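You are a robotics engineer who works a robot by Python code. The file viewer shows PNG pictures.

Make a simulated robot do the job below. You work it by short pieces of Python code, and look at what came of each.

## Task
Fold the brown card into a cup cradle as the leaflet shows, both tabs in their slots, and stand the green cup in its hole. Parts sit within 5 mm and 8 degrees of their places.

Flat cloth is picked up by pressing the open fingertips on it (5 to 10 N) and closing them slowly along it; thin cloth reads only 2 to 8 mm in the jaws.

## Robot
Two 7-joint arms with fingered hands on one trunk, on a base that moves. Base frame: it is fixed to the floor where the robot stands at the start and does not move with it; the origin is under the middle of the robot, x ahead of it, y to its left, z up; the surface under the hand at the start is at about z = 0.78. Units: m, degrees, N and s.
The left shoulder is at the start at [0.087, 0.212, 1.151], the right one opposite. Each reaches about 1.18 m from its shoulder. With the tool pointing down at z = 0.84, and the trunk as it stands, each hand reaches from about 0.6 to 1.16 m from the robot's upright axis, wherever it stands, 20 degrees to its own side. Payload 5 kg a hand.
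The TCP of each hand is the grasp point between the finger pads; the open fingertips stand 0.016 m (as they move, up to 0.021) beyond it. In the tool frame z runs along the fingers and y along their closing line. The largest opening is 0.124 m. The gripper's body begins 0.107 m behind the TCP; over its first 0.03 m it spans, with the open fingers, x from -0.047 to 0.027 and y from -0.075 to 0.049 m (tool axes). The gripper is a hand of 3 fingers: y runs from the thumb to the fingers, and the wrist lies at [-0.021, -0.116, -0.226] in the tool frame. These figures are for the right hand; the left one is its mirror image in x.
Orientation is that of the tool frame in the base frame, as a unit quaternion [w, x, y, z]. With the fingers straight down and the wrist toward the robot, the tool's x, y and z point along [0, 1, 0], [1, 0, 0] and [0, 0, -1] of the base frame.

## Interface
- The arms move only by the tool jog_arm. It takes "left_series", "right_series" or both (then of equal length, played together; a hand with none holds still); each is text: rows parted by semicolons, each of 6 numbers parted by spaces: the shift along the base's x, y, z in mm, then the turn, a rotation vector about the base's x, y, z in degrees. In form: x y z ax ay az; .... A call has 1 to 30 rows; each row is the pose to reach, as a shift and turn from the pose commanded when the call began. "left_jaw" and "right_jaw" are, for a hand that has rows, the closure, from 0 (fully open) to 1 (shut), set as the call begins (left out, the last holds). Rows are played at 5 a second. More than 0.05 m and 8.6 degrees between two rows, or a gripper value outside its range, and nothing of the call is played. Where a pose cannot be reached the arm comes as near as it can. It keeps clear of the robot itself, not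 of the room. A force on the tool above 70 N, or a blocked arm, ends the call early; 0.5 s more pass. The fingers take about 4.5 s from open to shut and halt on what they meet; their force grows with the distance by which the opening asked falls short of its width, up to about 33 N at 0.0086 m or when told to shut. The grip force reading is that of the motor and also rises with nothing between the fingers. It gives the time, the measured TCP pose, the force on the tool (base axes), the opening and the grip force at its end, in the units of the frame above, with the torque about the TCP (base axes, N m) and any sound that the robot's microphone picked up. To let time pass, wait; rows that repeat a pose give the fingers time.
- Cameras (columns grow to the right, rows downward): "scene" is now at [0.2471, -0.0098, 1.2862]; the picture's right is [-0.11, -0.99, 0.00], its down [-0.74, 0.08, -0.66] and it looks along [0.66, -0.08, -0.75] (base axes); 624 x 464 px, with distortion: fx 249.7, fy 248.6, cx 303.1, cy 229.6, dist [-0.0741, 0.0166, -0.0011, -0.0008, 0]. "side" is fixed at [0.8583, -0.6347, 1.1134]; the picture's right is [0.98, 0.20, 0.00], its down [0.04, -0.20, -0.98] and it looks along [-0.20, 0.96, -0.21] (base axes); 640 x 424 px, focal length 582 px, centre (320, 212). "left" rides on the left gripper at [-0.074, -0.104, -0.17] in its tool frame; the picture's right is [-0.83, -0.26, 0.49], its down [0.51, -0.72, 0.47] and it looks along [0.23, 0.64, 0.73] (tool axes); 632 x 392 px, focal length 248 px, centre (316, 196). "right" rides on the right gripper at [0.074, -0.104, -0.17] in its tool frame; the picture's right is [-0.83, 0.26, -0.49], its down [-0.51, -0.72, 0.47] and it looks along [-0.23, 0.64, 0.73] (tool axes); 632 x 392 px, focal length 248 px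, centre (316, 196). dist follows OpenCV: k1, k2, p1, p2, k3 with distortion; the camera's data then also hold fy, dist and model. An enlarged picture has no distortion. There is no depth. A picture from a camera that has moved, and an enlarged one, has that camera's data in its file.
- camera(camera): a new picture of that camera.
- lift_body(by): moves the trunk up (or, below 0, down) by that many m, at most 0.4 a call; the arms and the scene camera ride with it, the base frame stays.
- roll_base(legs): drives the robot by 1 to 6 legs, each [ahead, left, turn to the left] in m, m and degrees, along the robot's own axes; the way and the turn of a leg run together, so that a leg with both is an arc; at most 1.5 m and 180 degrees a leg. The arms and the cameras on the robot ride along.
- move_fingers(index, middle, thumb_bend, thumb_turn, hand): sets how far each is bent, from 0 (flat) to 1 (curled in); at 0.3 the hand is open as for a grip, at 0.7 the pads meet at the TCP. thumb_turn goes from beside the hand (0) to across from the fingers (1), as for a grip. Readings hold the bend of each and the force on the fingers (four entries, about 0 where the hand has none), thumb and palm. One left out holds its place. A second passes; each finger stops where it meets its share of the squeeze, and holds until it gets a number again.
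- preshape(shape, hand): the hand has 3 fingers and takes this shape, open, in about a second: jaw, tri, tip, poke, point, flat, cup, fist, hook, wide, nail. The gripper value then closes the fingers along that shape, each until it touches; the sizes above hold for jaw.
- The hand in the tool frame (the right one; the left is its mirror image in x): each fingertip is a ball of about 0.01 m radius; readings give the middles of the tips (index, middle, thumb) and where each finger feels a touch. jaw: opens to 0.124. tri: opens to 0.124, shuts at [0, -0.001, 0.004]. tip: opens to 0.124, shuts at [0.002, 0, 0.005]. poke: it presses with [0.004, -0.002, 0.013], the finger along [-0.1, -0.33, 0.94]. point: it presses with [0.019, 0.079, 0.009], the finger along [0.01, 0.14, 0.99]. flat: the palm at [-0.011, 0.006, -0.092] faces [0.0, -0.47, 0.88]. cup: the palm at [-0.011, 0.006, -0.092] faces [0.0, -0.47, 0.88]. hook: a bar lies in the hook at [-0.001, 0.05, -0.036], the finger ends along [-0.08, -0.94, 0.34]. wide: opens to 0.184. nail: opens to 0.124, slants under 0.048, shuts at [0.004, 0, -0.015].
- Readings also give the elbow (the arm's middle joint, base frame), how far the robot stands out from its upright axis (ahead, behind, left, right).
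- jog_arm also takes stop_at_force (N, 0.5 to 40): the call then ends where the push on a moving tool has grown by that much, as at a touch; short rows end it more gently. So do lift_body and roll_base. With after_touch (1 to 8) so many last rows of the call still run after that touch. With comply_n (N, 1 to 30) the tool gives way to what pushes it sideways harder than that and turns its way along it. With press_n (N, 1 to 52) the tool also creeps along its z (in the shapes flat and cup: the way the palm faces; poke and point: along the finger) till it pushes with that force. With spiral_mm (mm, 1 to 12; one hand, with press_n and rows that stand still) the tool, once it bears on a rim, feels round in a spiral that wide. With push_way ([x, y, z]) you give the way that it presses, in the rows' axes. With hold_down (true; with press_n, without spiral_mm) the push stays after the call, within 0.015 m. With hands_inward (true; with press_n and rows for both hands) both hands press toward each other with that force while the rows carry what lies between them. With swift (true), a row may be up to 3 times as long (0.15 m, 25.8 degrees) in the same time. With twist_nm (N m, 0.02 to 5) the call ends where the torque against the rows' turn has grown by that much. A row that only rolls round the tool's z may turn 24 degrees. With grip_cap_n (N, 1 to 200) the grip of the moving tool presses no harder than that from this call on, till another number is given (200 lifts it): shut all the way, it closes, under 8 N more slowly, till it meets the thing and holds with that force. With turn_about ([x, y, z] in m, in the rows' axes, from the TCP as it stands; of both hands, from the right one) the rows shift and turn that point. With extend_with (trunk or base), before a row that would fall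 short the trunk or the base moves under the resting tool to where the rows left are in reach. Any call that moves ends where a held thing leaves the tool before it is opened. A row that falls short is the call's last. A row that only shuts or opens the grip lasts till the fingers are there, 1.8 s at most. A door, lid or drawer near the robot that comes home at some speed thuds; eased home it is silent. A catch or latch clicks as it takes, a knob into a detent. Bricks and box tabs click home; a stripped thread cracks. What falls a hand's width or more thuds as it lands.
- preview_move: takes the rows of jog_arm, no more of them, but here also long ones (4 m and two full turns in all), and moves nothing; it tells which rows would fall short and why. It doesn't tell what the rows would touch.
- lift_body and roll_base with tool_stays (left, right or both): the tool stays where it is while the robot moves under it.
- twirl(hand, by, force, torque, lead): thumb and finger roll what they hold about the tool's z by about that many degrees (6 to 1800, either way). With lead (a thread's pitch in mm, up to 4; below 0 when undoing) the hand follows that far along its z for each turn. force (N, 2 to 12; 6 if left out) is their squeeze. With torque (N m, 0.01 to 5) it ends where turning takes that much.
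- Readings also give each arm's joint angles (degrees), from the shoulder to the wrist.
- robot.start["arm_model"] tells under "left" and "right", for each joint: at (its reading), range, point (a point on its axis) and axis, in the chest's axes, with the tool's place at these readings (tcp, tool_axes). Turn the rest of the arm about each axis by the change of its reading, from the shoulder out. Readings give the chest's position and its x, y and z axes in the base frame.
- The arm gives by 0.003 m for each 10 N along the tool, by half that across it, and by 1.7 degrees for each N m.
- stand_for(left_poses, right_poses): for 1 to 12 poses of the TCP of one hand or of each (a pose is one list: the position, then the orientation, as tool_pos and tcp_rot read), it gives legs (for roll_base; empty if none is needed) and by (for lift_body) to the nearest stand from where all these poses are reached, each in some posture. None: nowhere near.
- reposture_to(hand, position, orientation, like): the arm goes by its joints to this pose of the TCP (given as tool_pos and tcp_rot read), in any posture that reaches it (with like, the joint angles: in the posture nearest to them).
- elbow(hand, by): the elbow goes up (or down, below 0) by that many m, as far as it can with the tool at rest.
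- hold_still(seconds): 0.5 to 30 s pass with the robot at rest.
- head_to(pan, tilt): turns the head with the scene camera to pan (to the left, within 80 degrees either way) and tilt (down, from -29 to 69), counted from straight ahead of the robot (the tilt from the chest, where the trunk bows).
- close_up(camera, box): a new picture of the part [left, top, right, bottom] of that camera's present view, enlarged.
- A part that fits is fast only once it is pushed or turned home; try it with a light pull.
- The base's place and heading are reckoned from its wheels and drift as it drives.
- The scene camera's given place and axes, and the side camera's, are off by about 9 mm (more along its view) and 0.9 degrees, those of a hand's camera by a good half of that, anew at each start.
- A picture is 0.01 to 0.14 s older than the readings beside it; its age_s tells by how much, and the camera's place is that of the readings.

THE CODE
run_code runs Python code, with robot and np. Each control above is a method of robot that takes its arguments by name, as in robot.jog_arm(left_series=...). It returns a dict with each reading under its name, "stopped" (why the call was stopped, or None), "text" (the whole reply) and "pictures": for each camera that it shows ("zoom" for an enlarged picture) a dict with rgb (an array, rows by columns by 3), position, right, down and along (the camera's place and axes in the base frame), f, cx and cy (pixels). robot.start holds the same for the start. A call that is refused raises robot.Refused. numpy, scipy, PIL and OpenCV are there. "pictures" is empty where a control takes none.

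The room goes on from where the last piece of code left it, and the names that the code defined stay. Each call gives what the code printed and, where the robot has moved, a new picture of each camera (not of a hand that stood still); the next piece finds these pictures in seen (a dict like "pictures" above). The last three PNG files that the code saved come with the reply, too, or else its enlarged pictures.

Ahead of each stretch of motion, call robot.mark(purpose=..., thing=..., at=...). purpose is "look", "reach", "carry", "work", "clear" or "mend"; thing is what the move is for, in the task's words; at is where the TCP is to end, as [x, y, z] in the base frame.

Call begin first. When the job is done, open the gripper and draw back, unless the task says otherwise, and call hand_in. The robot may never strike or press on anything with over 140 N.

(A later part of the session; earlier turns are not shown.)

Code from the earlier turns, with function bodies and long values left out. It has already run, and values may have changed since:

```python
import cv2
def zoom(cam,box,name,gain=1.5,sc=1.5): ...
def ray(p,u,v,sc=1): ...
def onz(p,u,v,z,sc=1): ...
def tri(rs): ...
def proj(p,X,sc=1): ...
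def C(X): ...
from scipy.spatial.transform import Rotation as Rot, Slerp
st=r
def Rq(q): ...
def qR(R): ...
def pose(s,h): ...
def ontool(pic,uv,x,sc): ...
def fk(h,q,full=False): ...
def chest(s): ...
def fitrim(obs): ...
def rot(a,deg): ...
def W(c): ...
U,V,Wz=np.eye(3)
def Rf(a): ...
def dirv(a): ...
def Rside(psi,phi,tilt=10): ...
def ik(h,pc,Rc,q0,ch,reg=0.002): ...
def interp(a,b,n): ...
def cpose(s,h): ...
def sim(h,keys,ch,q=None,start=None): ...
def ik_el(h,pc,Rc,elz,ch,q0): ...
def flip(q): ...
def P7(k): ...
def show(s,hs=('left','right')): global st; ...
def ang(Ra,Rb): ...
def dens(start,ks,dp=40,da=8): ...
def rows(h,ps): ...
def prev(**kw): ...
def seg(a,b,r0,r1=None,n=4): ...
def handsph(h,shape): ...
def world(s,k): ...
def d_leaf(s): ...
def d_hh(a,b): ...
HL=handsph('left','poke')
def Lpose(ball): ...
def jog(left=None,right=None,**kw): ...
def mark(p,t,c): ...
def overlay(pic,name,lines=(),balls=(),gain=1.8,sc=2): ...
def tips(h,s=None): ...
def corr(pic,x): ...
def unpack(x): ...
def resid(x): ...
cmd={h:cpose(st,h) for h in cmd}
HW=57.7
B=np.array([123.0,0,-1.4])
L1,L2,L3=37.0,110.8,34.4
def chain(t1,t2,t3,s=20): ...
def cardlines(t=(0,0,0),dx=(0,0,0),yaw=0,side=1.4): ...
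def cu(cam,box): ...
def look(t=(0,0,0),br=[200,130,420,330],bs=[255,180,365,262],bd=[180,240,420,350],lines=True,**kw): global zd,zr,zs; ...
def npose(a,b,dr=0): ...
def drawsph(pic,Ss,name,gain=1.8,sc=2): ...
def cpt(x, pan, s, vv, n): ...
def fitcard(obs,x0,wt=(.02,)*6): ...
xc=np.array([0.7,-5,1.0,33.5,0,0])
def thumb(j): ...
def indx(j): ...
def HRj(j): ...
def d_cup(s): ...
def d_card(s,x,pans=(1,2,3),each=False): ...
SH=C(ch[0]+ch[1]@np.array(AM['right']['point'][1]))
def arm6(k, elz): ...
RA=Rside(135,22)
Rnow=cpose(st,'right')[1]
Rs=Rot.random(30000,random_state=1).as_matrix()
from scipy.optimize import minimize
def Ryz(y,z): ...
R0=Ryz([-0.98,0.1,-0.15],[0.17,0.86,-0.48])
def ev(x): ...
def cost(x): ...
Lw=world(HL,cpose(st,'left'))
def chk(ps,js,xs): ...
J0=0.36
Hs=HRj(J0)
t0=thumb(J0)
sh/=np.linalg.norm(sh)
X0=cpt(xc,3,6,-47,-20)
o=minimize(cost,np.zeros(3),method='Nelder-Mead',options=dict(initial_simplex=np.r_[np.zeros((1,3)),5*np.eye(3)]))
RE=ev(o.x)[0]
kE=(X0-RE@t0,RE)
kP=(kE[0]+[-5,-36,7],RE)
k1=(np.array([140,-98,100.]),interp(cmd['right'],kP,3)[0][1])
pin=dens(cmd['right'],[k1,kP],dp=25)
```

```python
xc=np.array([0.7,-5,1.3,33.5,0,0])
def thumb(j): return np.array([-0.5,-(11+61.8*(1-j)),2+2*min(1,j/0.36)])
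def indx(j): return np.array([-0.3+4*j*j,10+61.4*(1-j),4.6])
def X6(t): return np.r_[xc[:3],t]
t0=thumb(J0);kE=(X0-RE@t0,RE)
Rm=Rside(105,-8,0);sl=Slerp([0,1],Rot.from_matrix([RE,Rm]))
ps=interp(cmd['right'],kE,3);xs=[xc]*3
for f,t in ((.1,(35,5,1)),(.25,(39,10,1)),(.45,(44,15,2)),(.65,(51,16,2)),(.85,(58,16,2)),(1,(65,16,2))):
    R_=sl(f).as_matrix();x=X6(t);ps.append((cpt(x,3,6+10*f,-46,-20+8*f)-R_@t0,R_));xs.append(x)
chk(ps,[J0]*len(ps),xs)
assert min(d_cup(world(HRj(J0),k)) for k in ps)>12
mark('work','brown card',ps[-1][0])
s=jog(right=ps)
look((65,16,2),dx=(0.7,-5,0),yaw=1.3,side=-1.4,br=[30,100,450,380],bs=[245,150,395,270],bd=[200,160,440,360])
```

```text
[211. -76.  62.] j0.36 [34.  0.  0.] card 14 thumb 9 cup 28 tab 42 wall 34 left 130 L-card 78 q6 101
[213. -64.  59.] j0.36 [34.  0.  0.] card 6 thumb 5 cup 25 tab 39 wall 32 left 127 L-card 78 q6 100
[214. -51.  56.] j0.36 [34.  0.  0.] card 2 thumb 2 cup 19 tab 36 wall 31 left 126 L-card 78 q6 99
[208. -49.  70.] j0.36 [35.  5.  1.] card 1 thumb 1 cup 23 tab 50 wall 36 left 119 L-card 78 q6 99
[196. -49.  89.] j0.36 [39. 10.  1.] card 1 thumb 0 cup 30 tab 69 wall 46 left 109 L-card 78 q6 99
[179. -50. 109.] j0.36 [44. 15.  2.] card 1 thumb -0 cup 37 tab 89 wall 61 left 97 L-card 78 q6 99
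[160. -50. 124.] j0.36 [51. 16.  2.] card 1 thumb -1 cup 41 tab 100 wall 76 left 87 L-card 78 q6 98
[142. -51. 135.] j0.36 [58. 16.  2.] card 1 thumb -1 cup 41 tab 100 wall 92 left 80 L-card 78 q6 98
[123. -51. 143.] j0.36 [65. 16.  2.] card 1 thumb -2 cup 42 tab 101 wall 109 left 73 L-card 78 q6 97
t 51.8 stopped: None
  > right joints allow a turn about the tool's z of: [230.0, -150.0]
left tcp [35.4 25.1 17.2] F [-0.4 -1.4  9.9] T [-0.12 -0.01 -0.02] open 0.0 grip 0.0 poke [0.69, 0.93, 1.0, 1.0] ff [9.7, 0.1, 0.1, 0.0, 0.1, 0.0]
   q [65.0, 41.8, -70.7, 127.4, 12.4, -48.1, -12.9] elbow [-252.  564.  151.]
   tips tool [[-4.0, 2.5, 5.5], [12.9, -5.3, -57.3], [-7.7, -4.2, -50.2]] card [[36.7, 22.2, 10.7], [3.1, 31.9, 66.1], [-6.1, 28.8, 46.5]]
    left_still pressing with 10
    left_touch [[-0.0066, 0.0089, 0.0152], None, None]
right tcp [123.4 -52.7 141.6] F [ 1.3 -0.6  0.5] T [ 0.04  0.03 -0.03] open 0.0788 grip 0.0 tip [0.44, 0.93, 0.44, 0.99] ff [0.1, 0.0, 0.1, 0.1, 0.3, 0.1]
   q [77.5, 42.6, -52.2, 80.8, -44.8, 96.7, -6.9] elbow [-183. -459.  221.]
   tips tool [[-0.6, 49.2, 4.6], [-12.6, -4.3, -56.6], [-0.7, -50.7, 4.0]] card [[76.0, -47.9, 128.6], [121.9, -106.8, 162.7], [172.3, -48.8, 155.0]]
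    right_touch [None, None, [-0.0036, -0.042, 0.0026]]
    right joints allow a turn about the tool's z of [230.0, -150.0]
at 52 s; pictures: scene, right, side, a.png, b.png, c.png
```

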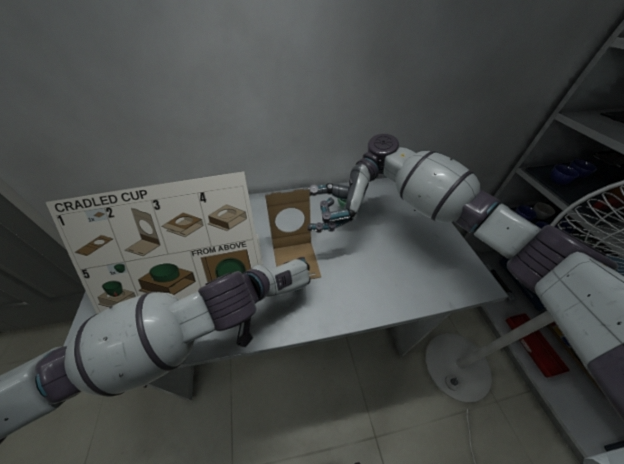

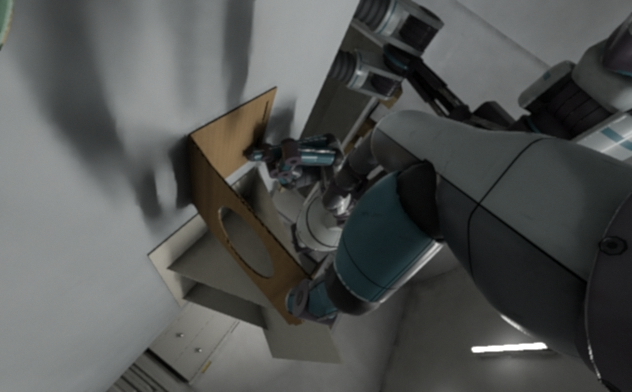

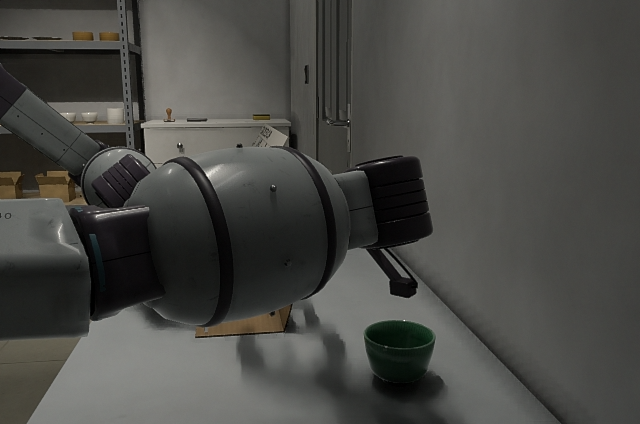

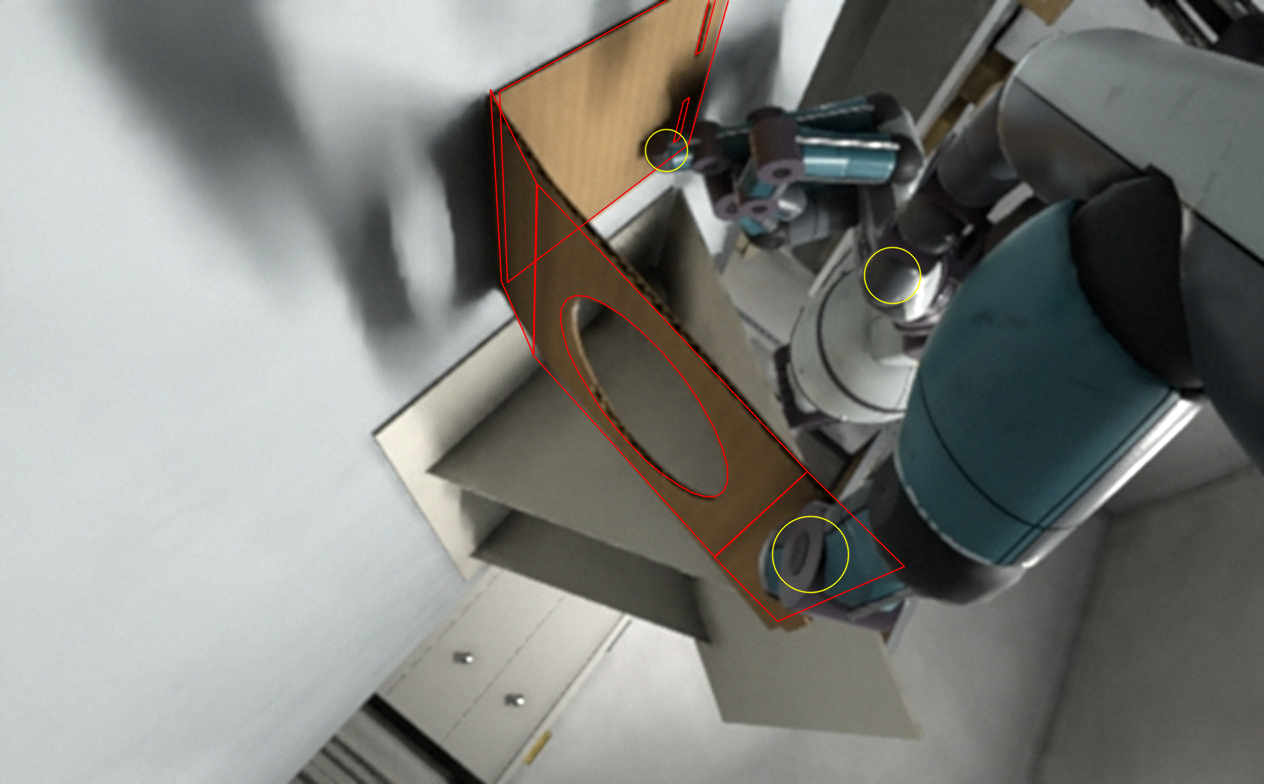

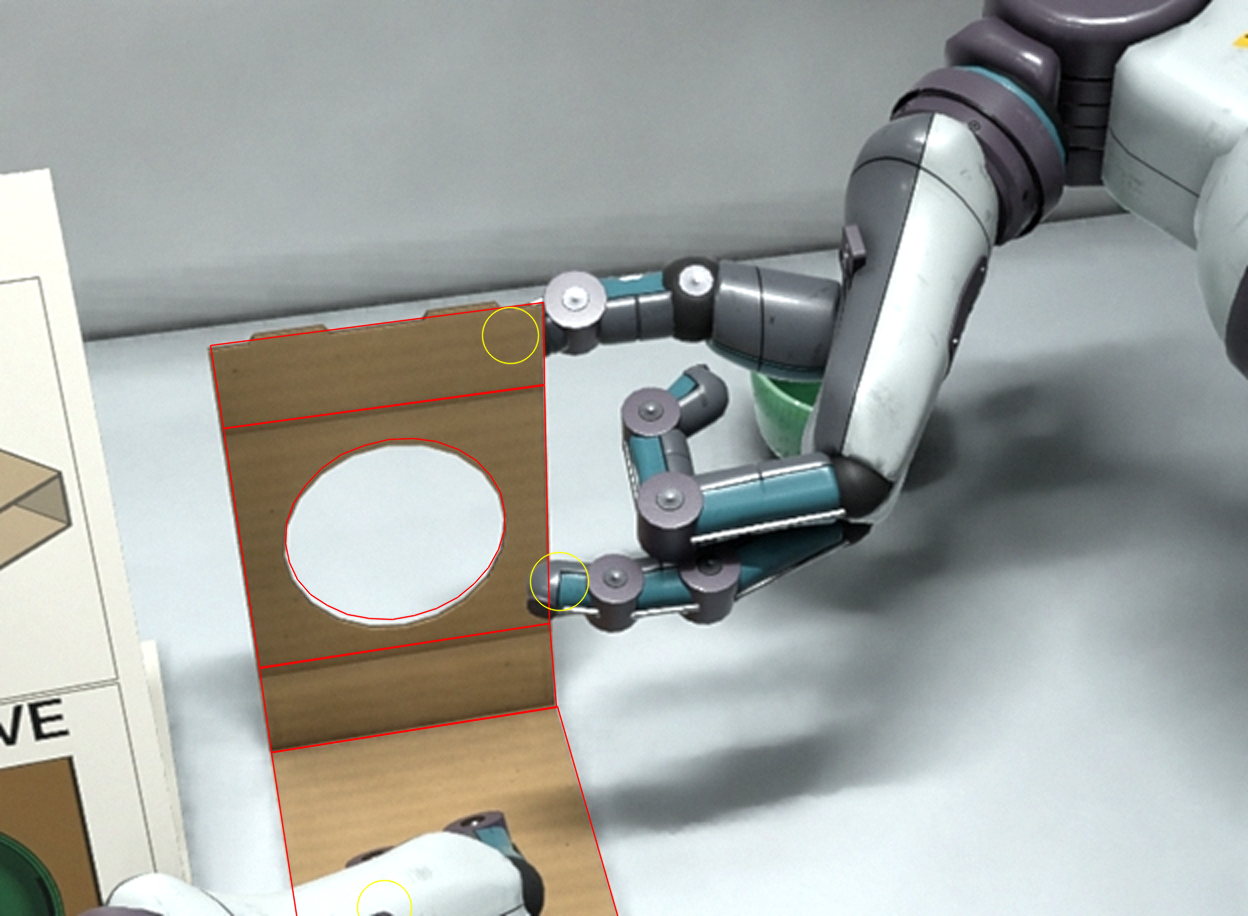

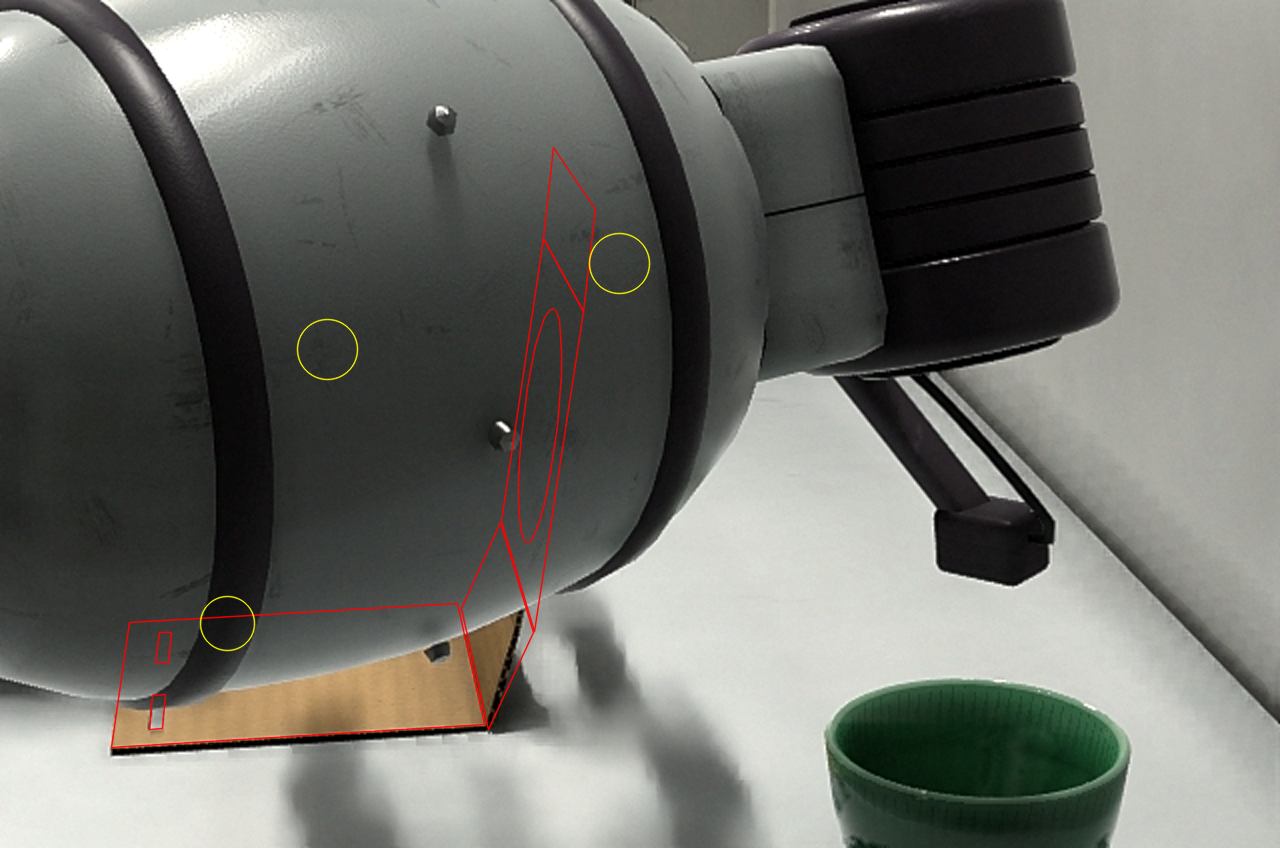

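```python
J1=0.92
R2=Rside(131,20,0);sl=Slerp([0,1],Rot.from_matrix([cmd['right'][1],R2]))
ps=[];xs=[];js=[]
N=10
for i in range(1,N+1):
    f=i/N;j=min(J1,J0+(J1-J0)*i/7);x=X6((71+33*f,9.5,1));R_=sl(f**1.3).as_matrix()
    ps.append((cpt(x,3,17+6*f,-47,-11.7)-R_@thumb(j),R_));xs.append(x);js.append(j)
chk(ps,js,xs);prev(right=ps)
```

```text
[116. -53. 148.] j0.44 [74. 10.  1.] card 3 thumb -1 cup 46 tab 105 wall 115 left 76 L-card 78 q6 97
[112. -53. 150.] j0.52 [78. 10.  1.] card 4 thumb -1 cup 46 tab 105 wall 118 left 79 L-card 78 q6 97
[108. -54. 152.] j0.60 [81. 10.  1.] card 5 thumb -0 cup 46 tab 105 wall 120 left 81 L-card 78 q6 97
[103. -54. 154.] j0.68 [84. 10.  1.] card 6 thumb -0 cup 46 tab 105 wall 123 left 83 L-card 78 q6 97
[ 99. -54. 155.] j0.76 [88. 10.  1.] card 7 thumb -0 cup 46 tab 105 wall 125 left 85 L-card 77 q6 98
[ 94. -54. 156.] j0.84 [91. 10.  1.] card 8 thumb -0 cup 46 tab 104 wall 126 left 86 L-card 77 q6 98
[ 89. -54. 157.] j0.92 [94. 10.  1.] card 6 thumb -0 cup 46 tab 100 wall 128 left 87 L-card 76 q6 98
[ 80. -54. 156.] j0.92 [97. 10.  1.] card 6 thumb -0 cup 44 tab 92 wall 131 left 81 L-card 73 q6 98
[ 71. -54. 153.] j0.92 [101.  10.   1.] card 6 thumb -0 cup 42 tab 84 wall 134 left 74 L-card 68 q6 98
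[ 62. -54. 150.] j0.92 [104.  10.   1.] card 6 thumb -0 cup 40 tab 76 wall 137 left 65 L-card 63 q6 99
every row is in reach
right fingertips at the last pose, as now bent (base frame): [[0.541, 0.083, 0.9], [0.604, 0.04, 0.929], [0.613, 0.107, 0.966]]
at 52 s; pictures: scene, side
```

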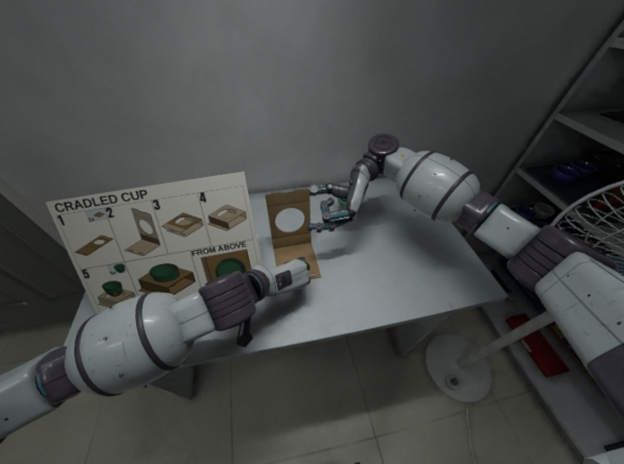

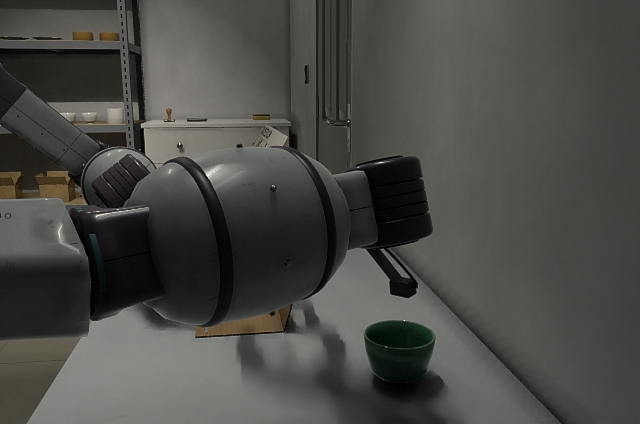

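```python
R2=Rside(123,20,0);sl=Slerp([0,1],Rot.from_matrix([cmd['right'][1],R2]))
ps=[];xs=[];js=[]
for i in range(1,N+1):
    f=i/N;j=min(J1,J0+(J1-J0)*i/7);x=X6((71+33*f,9.5,1));R_=sl(f**1.3).as_matrix()
    ps.append((cpt(x,3,17+5.5*f,-47,-11.7)-R_@thumb(j),R_));xs.append(x);js.append(j)
chk(ps[-2:],js[-2:],xs[-2:])
assert min(d_cup(world(HRj(J1),k)) for k in ps)>15
mark('work','brown card',ps[-1][0])
s=jog(right=ps,right_jaw=J1)
look((104,9.5,1),dx=(0.7,-5,0),yaw=1.3,side=-1.4,br=[30,100,450,380],bs=[245,170,395,290],bd=[170,160,410,360])
```

```text
[ 70. -54. 154.] j0.92 [101.  10.   1.] card 7 thumb -0 cup 24 tab 83 wall 136 left 73 L-card 68 q6 100
[ 61. -54. 151.] j0.92 [104.  10.   1.] card 7 thumb -0 cup 19 tab 77 wall 141 left 64 L-card 63 q6 100
t 54.3 stopped: None
  > right joints allow a turn about the tool's z of: [260.0, -160.0]
left tcp [36.1 25.5 15.8] F [-1.6  0.2 11.7] T [-0.12 -0.04  0.01] open 0.0 grip 0.0 poke [0.69, 0.93, 1.0, 1.0] ff [11.4, 0.0, 0.1, 0.1, 0.0, 0.0]
   q [65.0, 41.8, -70.7, 127.5, 12.3, -48.2, -12.9] elbow [-252.  564.  151.]
   tips tool [[-4.0, 2.5, 5.5], [12.9, -5.3, -57.3], [-7.7, -4.2, -50.2]] card [[37.4, 22.6, 9.3], [3.8, 32.3, 64.7], [-5.4, 29.2, 45.1]]
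    left_still pressing with 10
    left_touch [[-0.0069, 0.0089, 0.0151], None, None]
right tcp [ 60.3 -56.6 148.1] F [ 0.4 -1.6  0.2] T [-0.05  0.15  0.  ] open 0.0079 grip 8.5 tip [0.73, 1.0, 0.6, 1.0] ff [11.9, 0.0, 0.0, 0.1, 11.2, 0.0]
   q [68.3, 41.6, -45.8, 82.7, -40.7, 103.7, -37.7] elbow [-217. -451.  174.]
   tips tool [[7.8, -5.2, 2.1], [-13.3, -2.8, -71.0], [1.1, -22.7, 3.3]] card [[68.3, -52.0, 145.3], [68.8, -128.0, 139.9], [79.4, -53.2, 160.4]]
    right_touch [[0.0094, -0.0111, 0.0021], None, [0.0012, -0.0152, 0.0021]]
    right joints allow a turn about the tool's z of [260.0, -160.0]
at 54 s; pictures: scene, right, side, a.png, b.png, c.png
```

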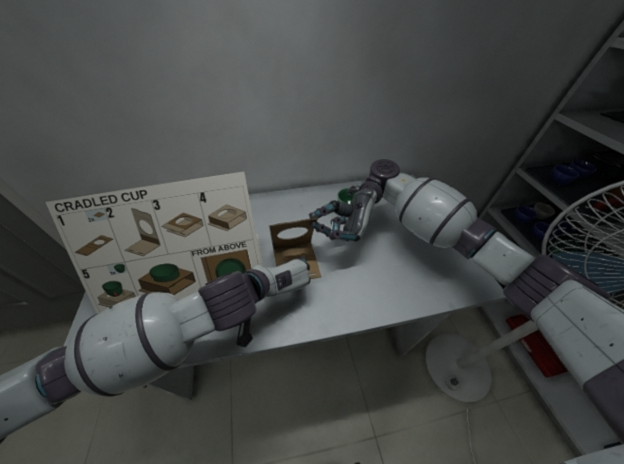

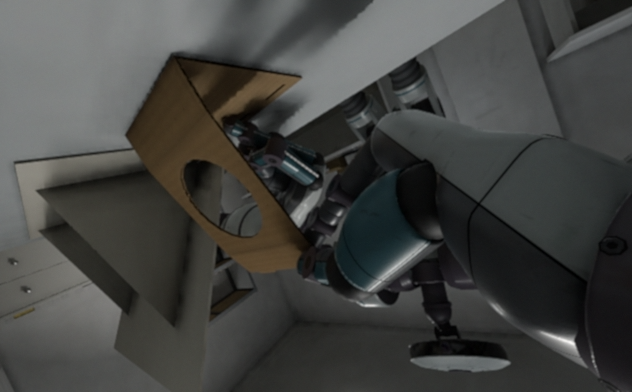

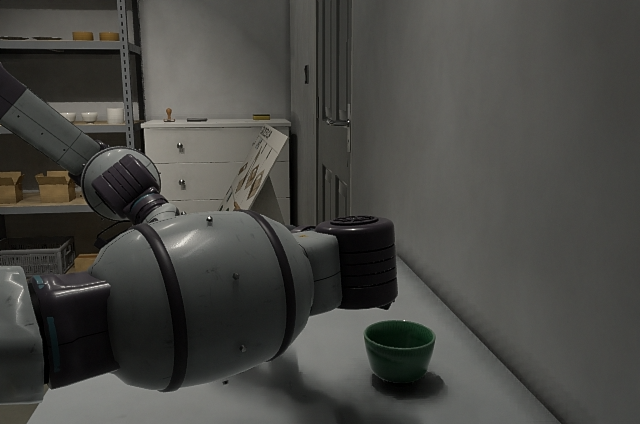

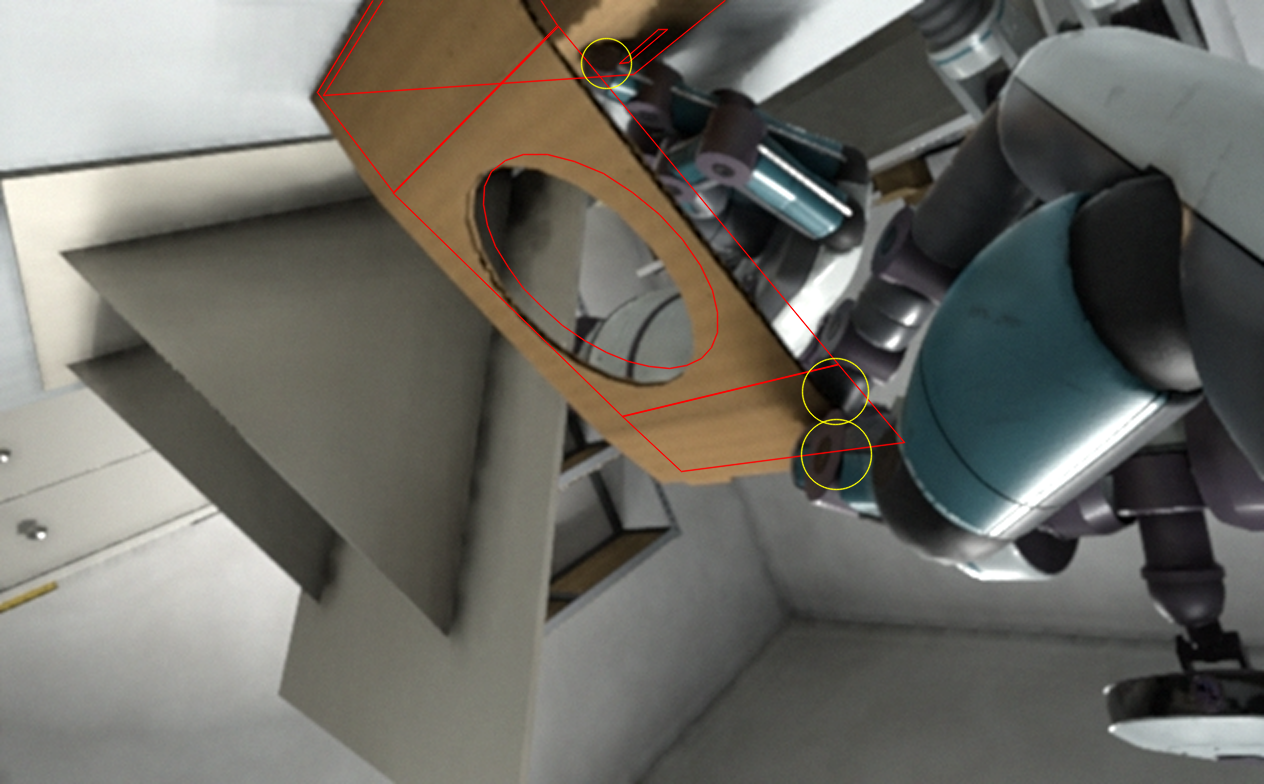

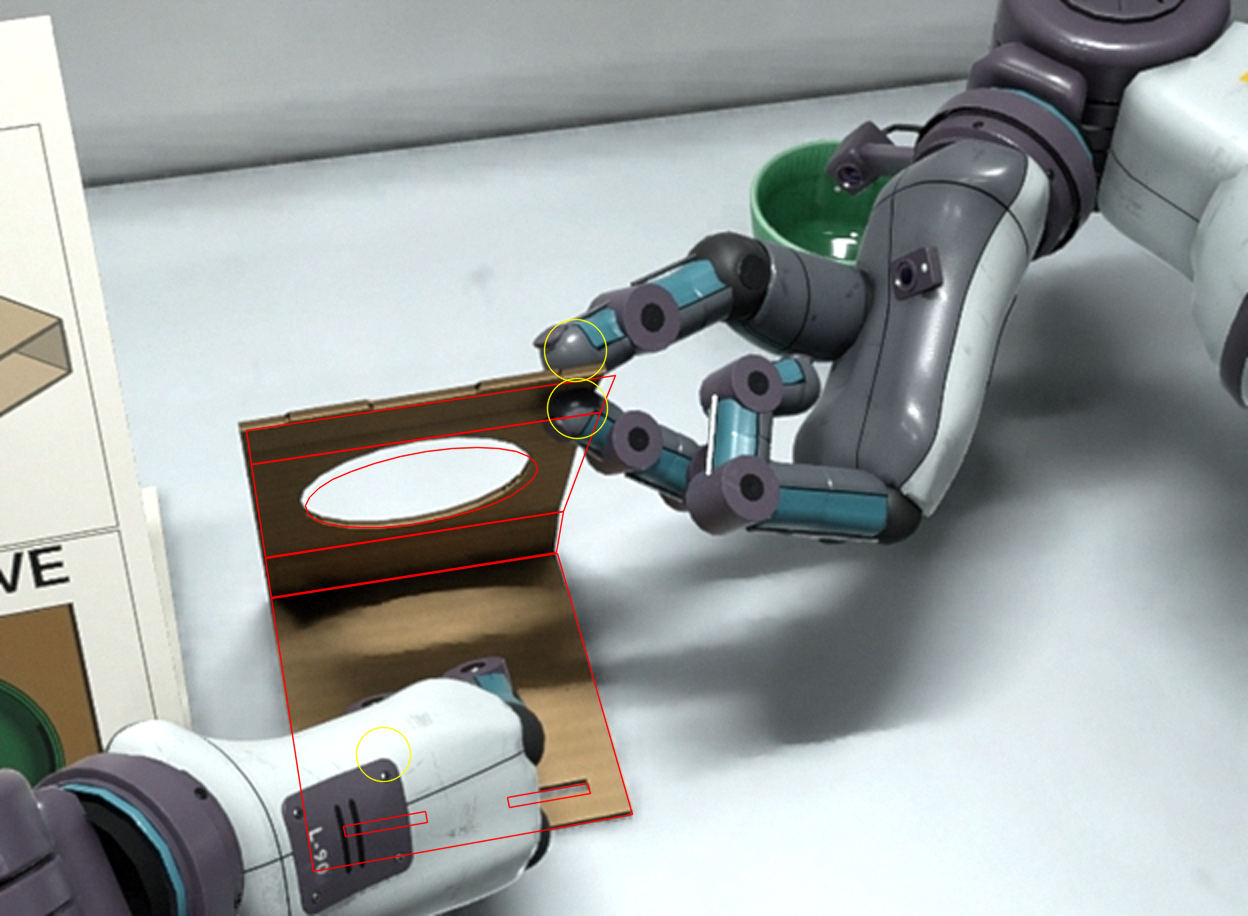

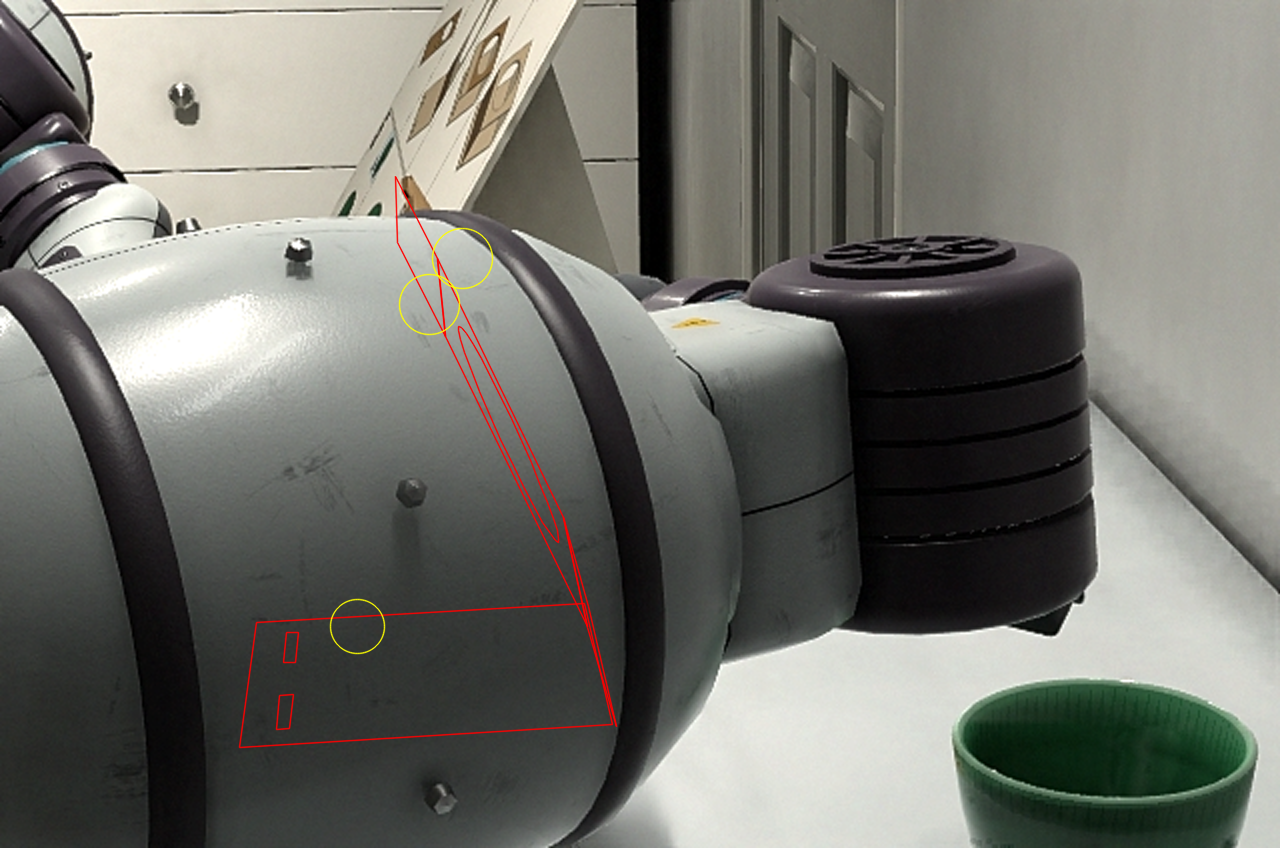

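```python
zr=cu('right',[100,40,350,300]);overlay(zr,'a.png',[],[],2.2)
zs=cu('scene',[258,200,338,285]);overlay(zs,'b.png',[],[],2.2)
zl=cu('left',[100,40,400,380]);overlay(zl,'c.png',[],[],2.2)
```

```text
at 54 s; pictures: a.png, b.png, c.png
```

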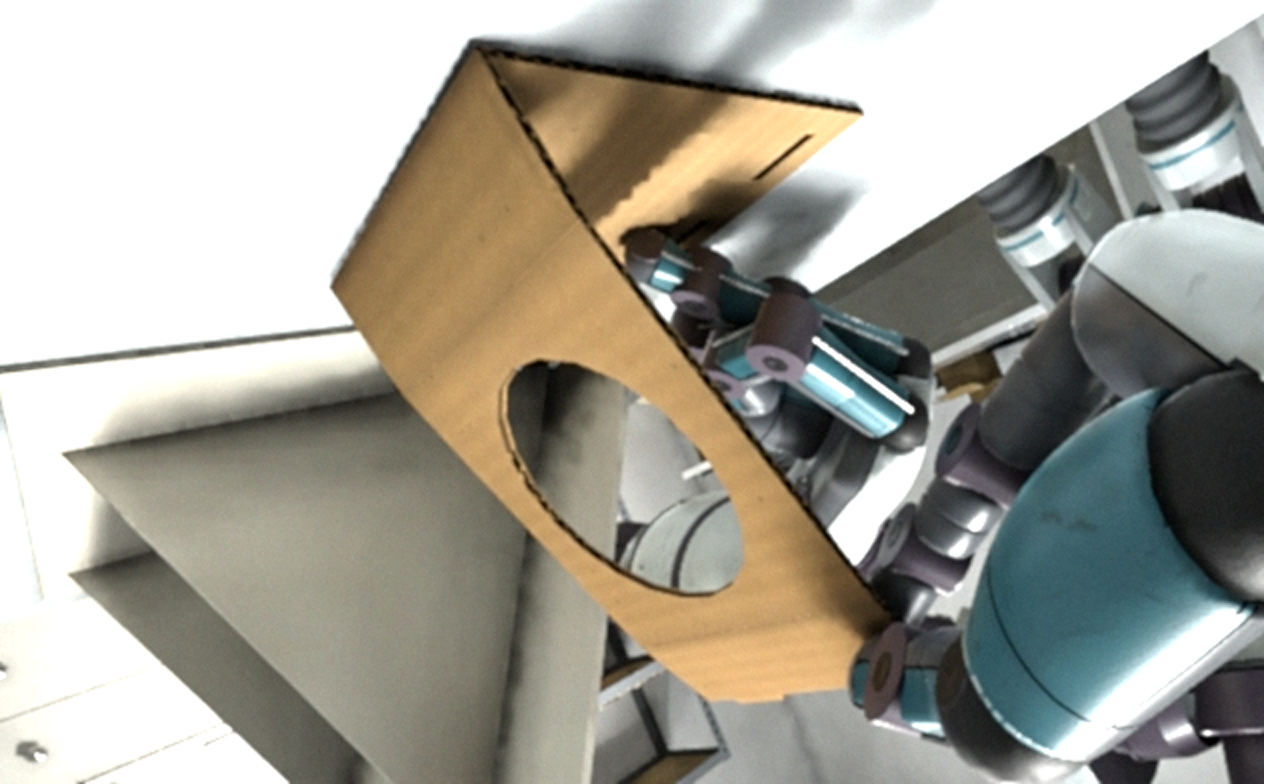

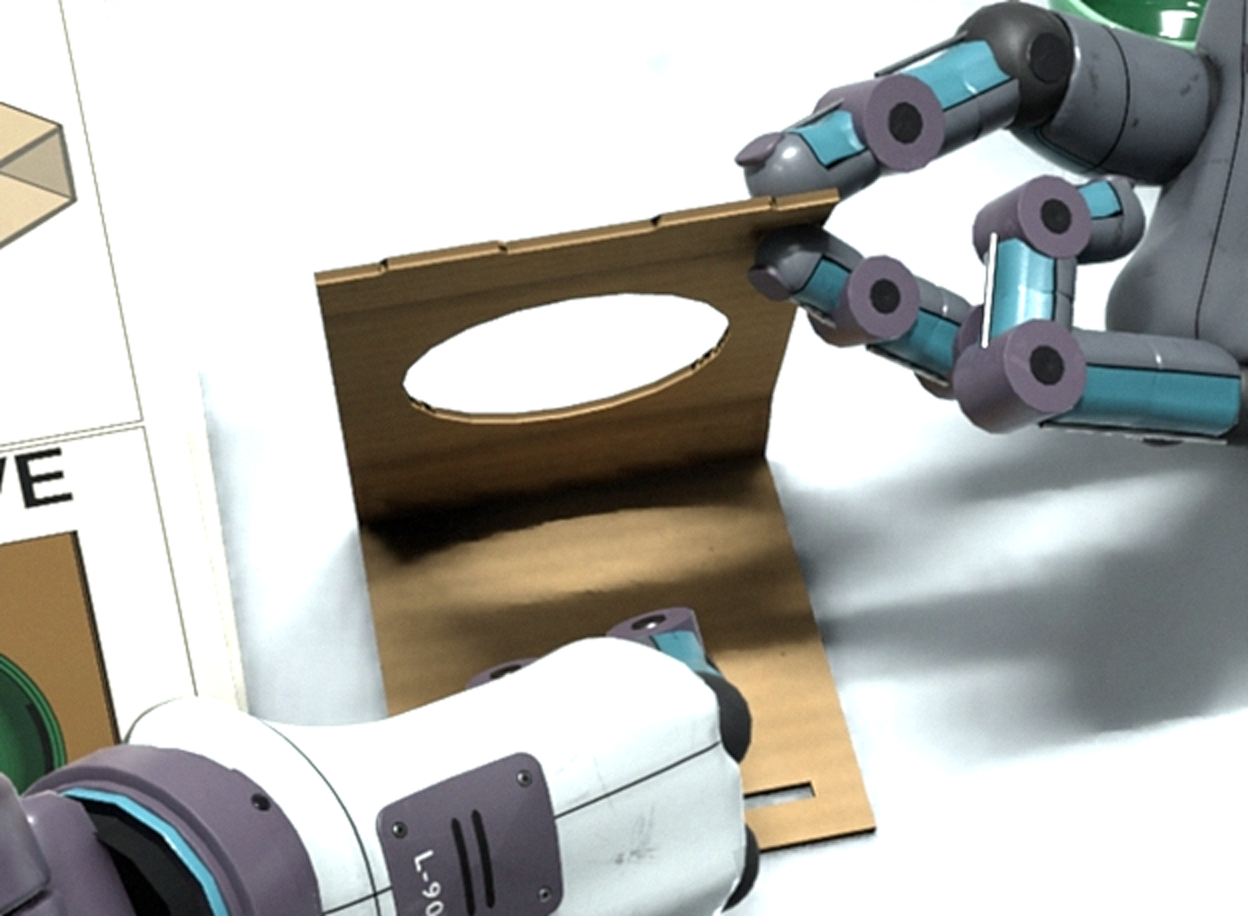

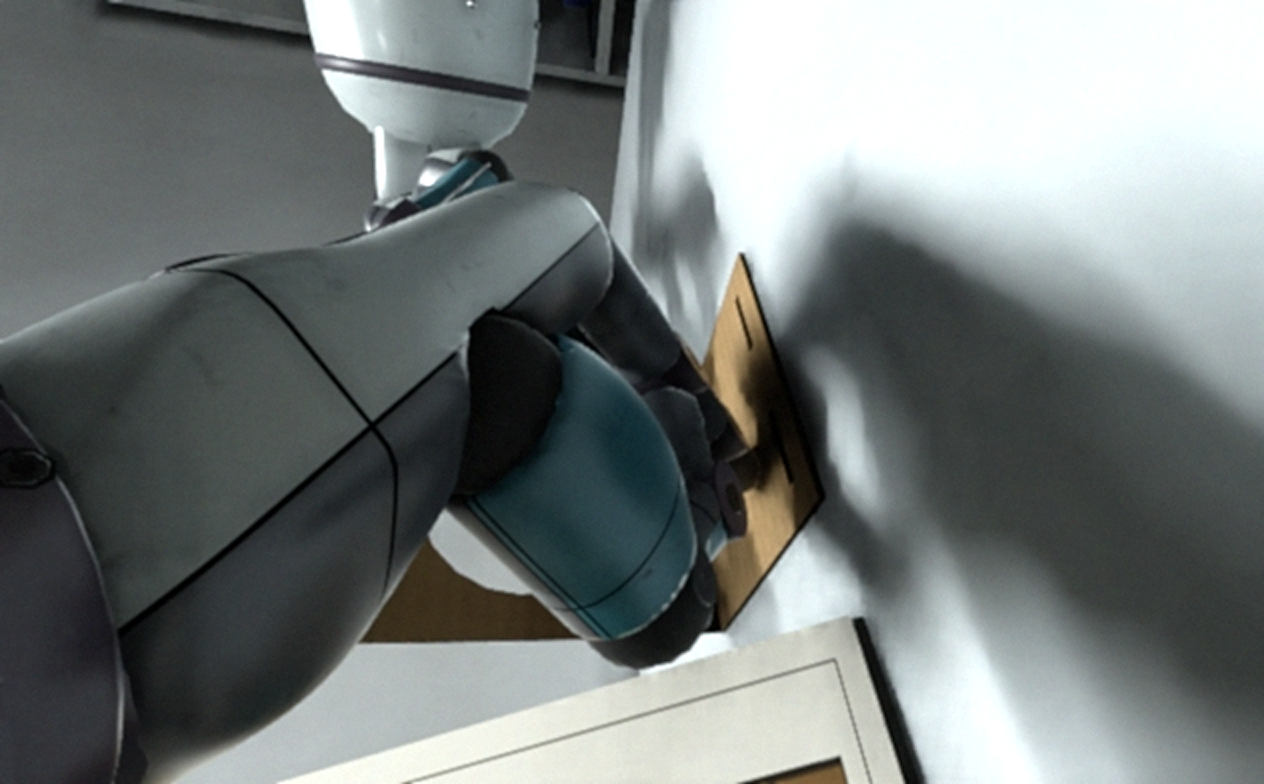

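```python
obs=[(zr,(863,113),(0,0,-HW,1.4)),(zr,(480,50),(1,0,-HW,0)),(zr,(333,288),(1,0,HW,-1.4)),(zr,(580,217),(2,0,-HW,-1)),(zr,(397,388),(2,0,HW,-1.4)),(zr,(645,650),(3,0,HW,-1.4)),(zr,(709,699),(3,L3,HW,-1.4)),
(zs,(315,273),(3,L3,HW,-1.4)),(zs,(836,188),(3,L3,-HW,-1.4)),(zs,(875,828),(0,0,-HW,1.4)),(zs,(766,456),(1,1.4,-HW,1.4)),(zs,(360,527),(1,1.4,HW,1.4)),(zs,(566,359),(2,L2/2,0,0))]
xf=fitcard(obs,X6((100,8,8)))
def inpanel(x,X,pan=3):
    o=cpt(x,pan,0,0,0);M=np.stack([cpt(x,pan,*e)-o for e in np.eye(3)],1);return M.T@(X-o)
print([inpanel(xf,X) for X in tips('right')])
p,R=pose(st,'right')
for k,uv,x_ in [('mpip',(1047,365),-.025),('mdip',(1056,216),-.024),('idip',(885,296),-.002),('tip',(904,121),-.011),('tmcp',(1047,56),-.012)]: print(k,ontool(zs,uv,x_,2))
```

```text
card [ 1.85 -2.82  1.09 98.94 11.97 10.75] res [-0.2 -1.   0.5 -1.9 -0.9 -1.6 -0.5 -0.5  1.7  2.1  0.1 -0.9  2.8 -0.7 -0.4 -2.1  0.4 -0.  -2.   0.3 -0.7  1.4 -1.4 -0.6 -0.4 -2.3]
[array([ 12.0971, -50.4565,   6.906 ]), array([   7.9851, -126.3808,   10.5371]), array([ 19.1562, -51.8219, -10.4401])]
mpip [-25.      30.4959 -37.1074]
mdip [-24.      -3.0484 -46.9412]
idip [ -2.       8.4174 -12.7575]
tip [-11.     -29.67   -19.6892]
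tmcp [-12.     -43.5941 -60.4749]
at 54 s; pictures: none, as the robot has not moved
```

```python
def HRt(ti,tt):
    s=[]
    for x in (12,-15): s+=seg([x,38,-100],[x-5,-50,-150],18,26,6)
    s+=seg([-21,-70,-165],[-21,-120,-231],38,58,3)+[[74,-108,-178,26]]+seg([60,-104,-175],[0,-85,-175],12)
    s+=seg([-13,42,-96],[-14,30.5,-37],12)+seg([-14,30.5,-37],[-13,-3,-47],12,11)
    ti=np.array(ti);tt=np.array(tt);dip=ti+[1,13,-15]
    s+=seg([14,42,-96],dip,13,10.5,7)+seg(dip,ti,10.5,8,3)
    c=np.array([0,-33,-112.]);m=tt+[0,-21,-64];ip=tt+[0,-7,-23]
    s+=seg(c,m,19,15)+seg(m,ip,14,12.5)+seg(ip,tt,11,10)
    return np.array(s)
def chk(ps,Hs,xs,elz=260):
    Lw=world(HL,cmd['left'])
    for k,x in zip(ps,xs):
        S_=world(Hs,k);q6,bl=arm6(k,elz);S2=np.r_[S_,[[*bl,85]]]
        print(k[0].round(),np.round(x[3:]),'card',d_card(S_[:-4],x,(0,2,3),True).min(1).round(1),'thumb',d_card(S_[-4:],x,(0,3),True).min(1).round(1),'cup %.0f'%d_cup(S2),'tab %.0f/%.0f'%((S_[:,2]-S_[:,3]).min()+3,bl[2]-82),'left %.0f'%d_hh(Lw,S2),'L-card %.0f'%d_card(Lw,x),'q6 %.0f'%q6,'tip',cpt(x,3,37.4,0,0)[[0,2]].round(1))
T=np.array(st['right_fingertips'])*1000;pm=(T[0]+T[2])/2;Hs=HRt(T[0],T[2])
def follow(x0,ts,s_,k0,lead=None):
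    ps=[];xs=[];P0=k0[0]+k0[1]@pm;ax=cv2.Rodrigues(np.radians([0,0,x0[2]]))[0]@(-V)
    for i,t in enumerate(ts):
        x=np.r_[x0[:3],t];d=sum(t)-sum(x0[3:])+(lead[i] if lead is not None else 0)
        R_=cv2.Rodrigues(ax*np.radians(d))[0]@k0[1]
        ps.append((P0+cpt(x,3,s_,-51,0)-cpt(x0,3,s_,-51,0)-R_@pm,R_));xs.append(x)
    return ps,xs
def tpath(t0,ks,step=7):
    out=[];t0=np.array(t0,float)
    for k in ks:
        k=np.array(k,float);n=max(1,int(np.ceil(max(abs(sum(k-t0)),np.abs(k-t0).max())/step)));out+=[t0+(k-t0)*(i+1)/n for i in range(n)];t0=k
    return out
ts=tpath(xf[3:],[(103,20,13),(101,36,20),(94,58,34)])
ps,xs=follow(xf,ts,15.5,cmd['right']);chk(ps,Hs,xs,170);prev(right=ps)
```

```text
[ 52. -54. 146.] [100.  15.  12.] card [101.1   5.4  -4.7] thumb [147.7   1. ] cup 27 tab 72/89 left 67 L-card 63 q6 107 tip [ 49.3 165.6]
[ 44. -54. 141.] [102.  17.  12.] card [96.4  5.1 -4.9] thumb [144.4   1.2] cup 35 tab 66/92 left 60 L-card 58 q6 105 tip [ 39.1 159.9]
[ 36. -54. 135.] [103.  20.  13.] card [91.3  4.7 -5.1] thumb [140.4   1.4] cup 43 tab 60/95 left 53 L-card 52 q6 104 tip [ 29.3 153.6]
[ 29. -55. 127.] [102.  25.  15.] card [85.3  4.2 -5.2] thumb [135.    1.6] cup 57 tab 54/99 left 46 L-card 41 q6 101 tip [ 19.4 145. ]
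[ 22. -55. 118.] [102.  31.  18.] card [79.5  3.7 -5.4] thumb [127.9   1.7] cup 70 tab 47/103 left 40 L-card 28 q6 98 tip [ 10.4 135.4]
[ 17. -55. 109.] [101.  36.  20.] card [73.5  3.2 -5.4] thumb [120.    1.7] cup 83 tab 41/105 left 34 L-card 16 q6 95 tip [  2.3 125.1]
[ 15. -55. 103.] [100.  40.  23.] card [68.1  2.9 -5.4] thumb [114.3   1.7] cup 94 tab 37/107 left 30 L-card 8 q6 92 tip [ -1.9 117.4]
[ 13. -55.  96.] [98. 45. 26.] card [61.5  2.6 -5.3] thumb [108.3   1.6] cup 106 tab 34/108 left 26 L-card 2 q6 89 tip [ -5.6 109.3]
[ 12. -55.  89.] [97. 49. 28.] card [55.2  2.4 -5.2] thumb [101.9   1.5] cup 117 tab 32/108 left 23 L-card -3 q6 86 tip [ -8.6 100.9]
[ 11. -55.  83.] [95. 54. 31.] card [49.4  2.  -5.1] thumb [95.2  1.4] cup 128 tab 29/107 left 20 L-card -4 q6 82 tip [-11.   92.4]
[ 10. -55.  76.] [94. 58. 34.] card [43.9  1.6 -4.9] thumb [88.3  1.2] cup 134 tab 24/106 left 17 L-card -12 q6 79 tip [-12.8  83.6]
every row is in reach
right fingertips at the last pose, as now bent (base frame): [[0.534, 0.08, 0.863], [0.565, 0.01, 0.86], [0.527, 0.075, 0.88]]
at 54 s; pictures: scene, side
```

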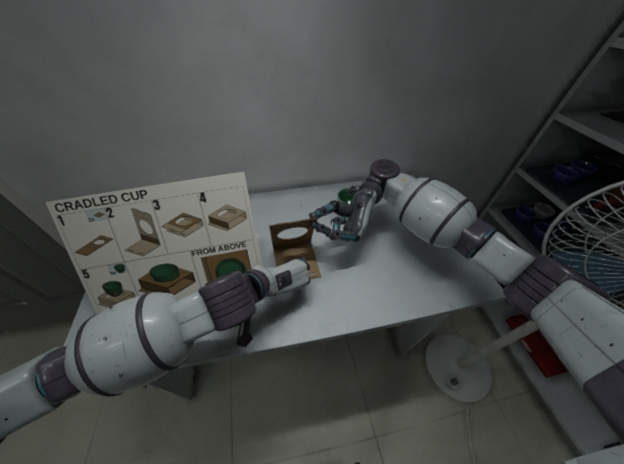

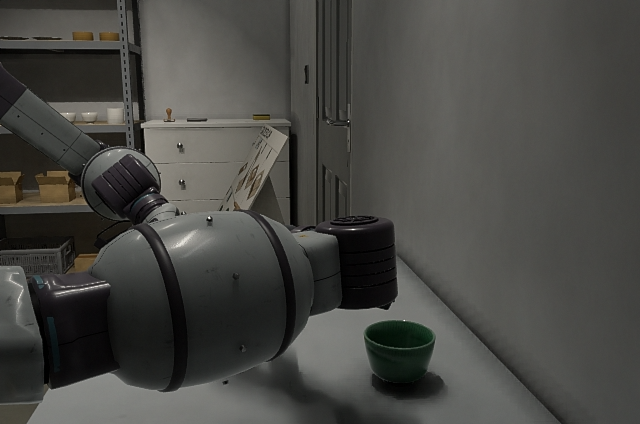

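```python
cmd['left']=cpose(st,'left')
nl=np.array([-6.9,8.9,15.1]);c0=cmd['left'][0]+cmd['left'][1]@nl;RL0=cmd['left'][1];print('nail contact',c0)
def Lnail(c,az): 
    R_=rot(Wz,az)@RL0;return (np.array([c[0],c[1],c0[2]])-R_@nl,R_)
kL1=Lnail([28,2],-9);kL2=Lnail([6,0],-18)
print([d_leaf(world(HL,k)) for k in (kL1,kL2)])
prev(left=interp(cmd['left'],kL1,4)+interp(kL1,kL2,4))
mark('work','brown card',kL2[0])
s=jog(left=interp(cmd['left'],kL1,5),press_n=5,push_way=[0,0,-1],hold_down=True)
def look2(x,br=[100,40,350,300],bs=[258,200,338,285],bl=[280,130,410,300],side=-1.4,g=2.2):
    global zr,zs,zl
    balls=[tips('left')[0],tips('right')[0],tips('right')[2]];L=cardlines(x[3:],(x[0],x[1],0),x[2],side) if x is not None else []
    zr=cu('right',br);overlay(zr,'a.png',L,balls,g)
    zs=cu('scene',bs);overlay(zs,'b.png',L,balls,g)
    zl=cu('left',bl);overlay(zl,'c.png',L,balls,g*1.3)
look2(xf)
```

```text
nail contact [42.6036 15.9115  0.9537]
[np.float64(25.897485263153918), np.float64(32.89481376058842)]
every row is in reach
left fingertips at the last pose, as now bent (base frame): [[0.502, 0.131, 0.787], [0.47, 0.141, 0.842], [0.46, 0.138, 0.823]]
t 55.5 stopped: stopped in row 4 (right hand): the held thing left the tool; the commanded pose is now the measured one
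  > left joints allow a turn about the tool's z of: [240.0, -80.0]
  > stopped in row 4 (right hand): the held thing left the tool; the commanded pose is now the measured one
left tcp [30.5 19.2 16.8] F [0.  0.3 0.5] T [-0.01 -0.03  0.01] open 0.0 grip 0.1 poke [0.69, 0.93, 1.0, 1.0] ff [0.1, 0.0, 0.1, 0.0, 0.1, 0.0]
   q [66.5, 42.7, -72.2, 127.5, 15.4, -45.2, -15.7] elbow [-247.  572.  158.]
   tips tool [[-4.0, 2.5, 5.5], [12.9, -5.3, -57.3], [-7.7, -4.2, -50.2]] card [[31.6, 16.2, 10.3], [-1.3, 28.1, 65.6], [-10.7, 25.7, 46.1]]
    left joints allow a turn about the tool's z of [240.0, -80.0]
right tcp [ 60.6 -55.9 150.1] F [ 0.3  0.2 -0.9] T [-0.    0.05 -0.05] open 0.0043 grip 0.0 tip [0.65, 0.93, 0.69, 1.0] ff [0.4, 0.1, 0.0, 0.0, 0.6, 0.1]
   q [68.4, 41.6, -45.8, 82.8, -40.7, 103.7, -37.8] elbow [-216. -448.  176.]
   tips tool [[3.1, 14.7, 6.9], [-12.9, -3.6, -56.8], [0.2, -12.0, 3.4]] card [[48.6, -48.3, 141.6], [67.4, -113.7, 146.0], [70.1, -52.6, 157.4]]
    right_touch [None, None, [-0.0025, -0.0029, 0.0066]]
at 56 s; pictures: scene, right, left, side, a.png, b.png, c.png
```

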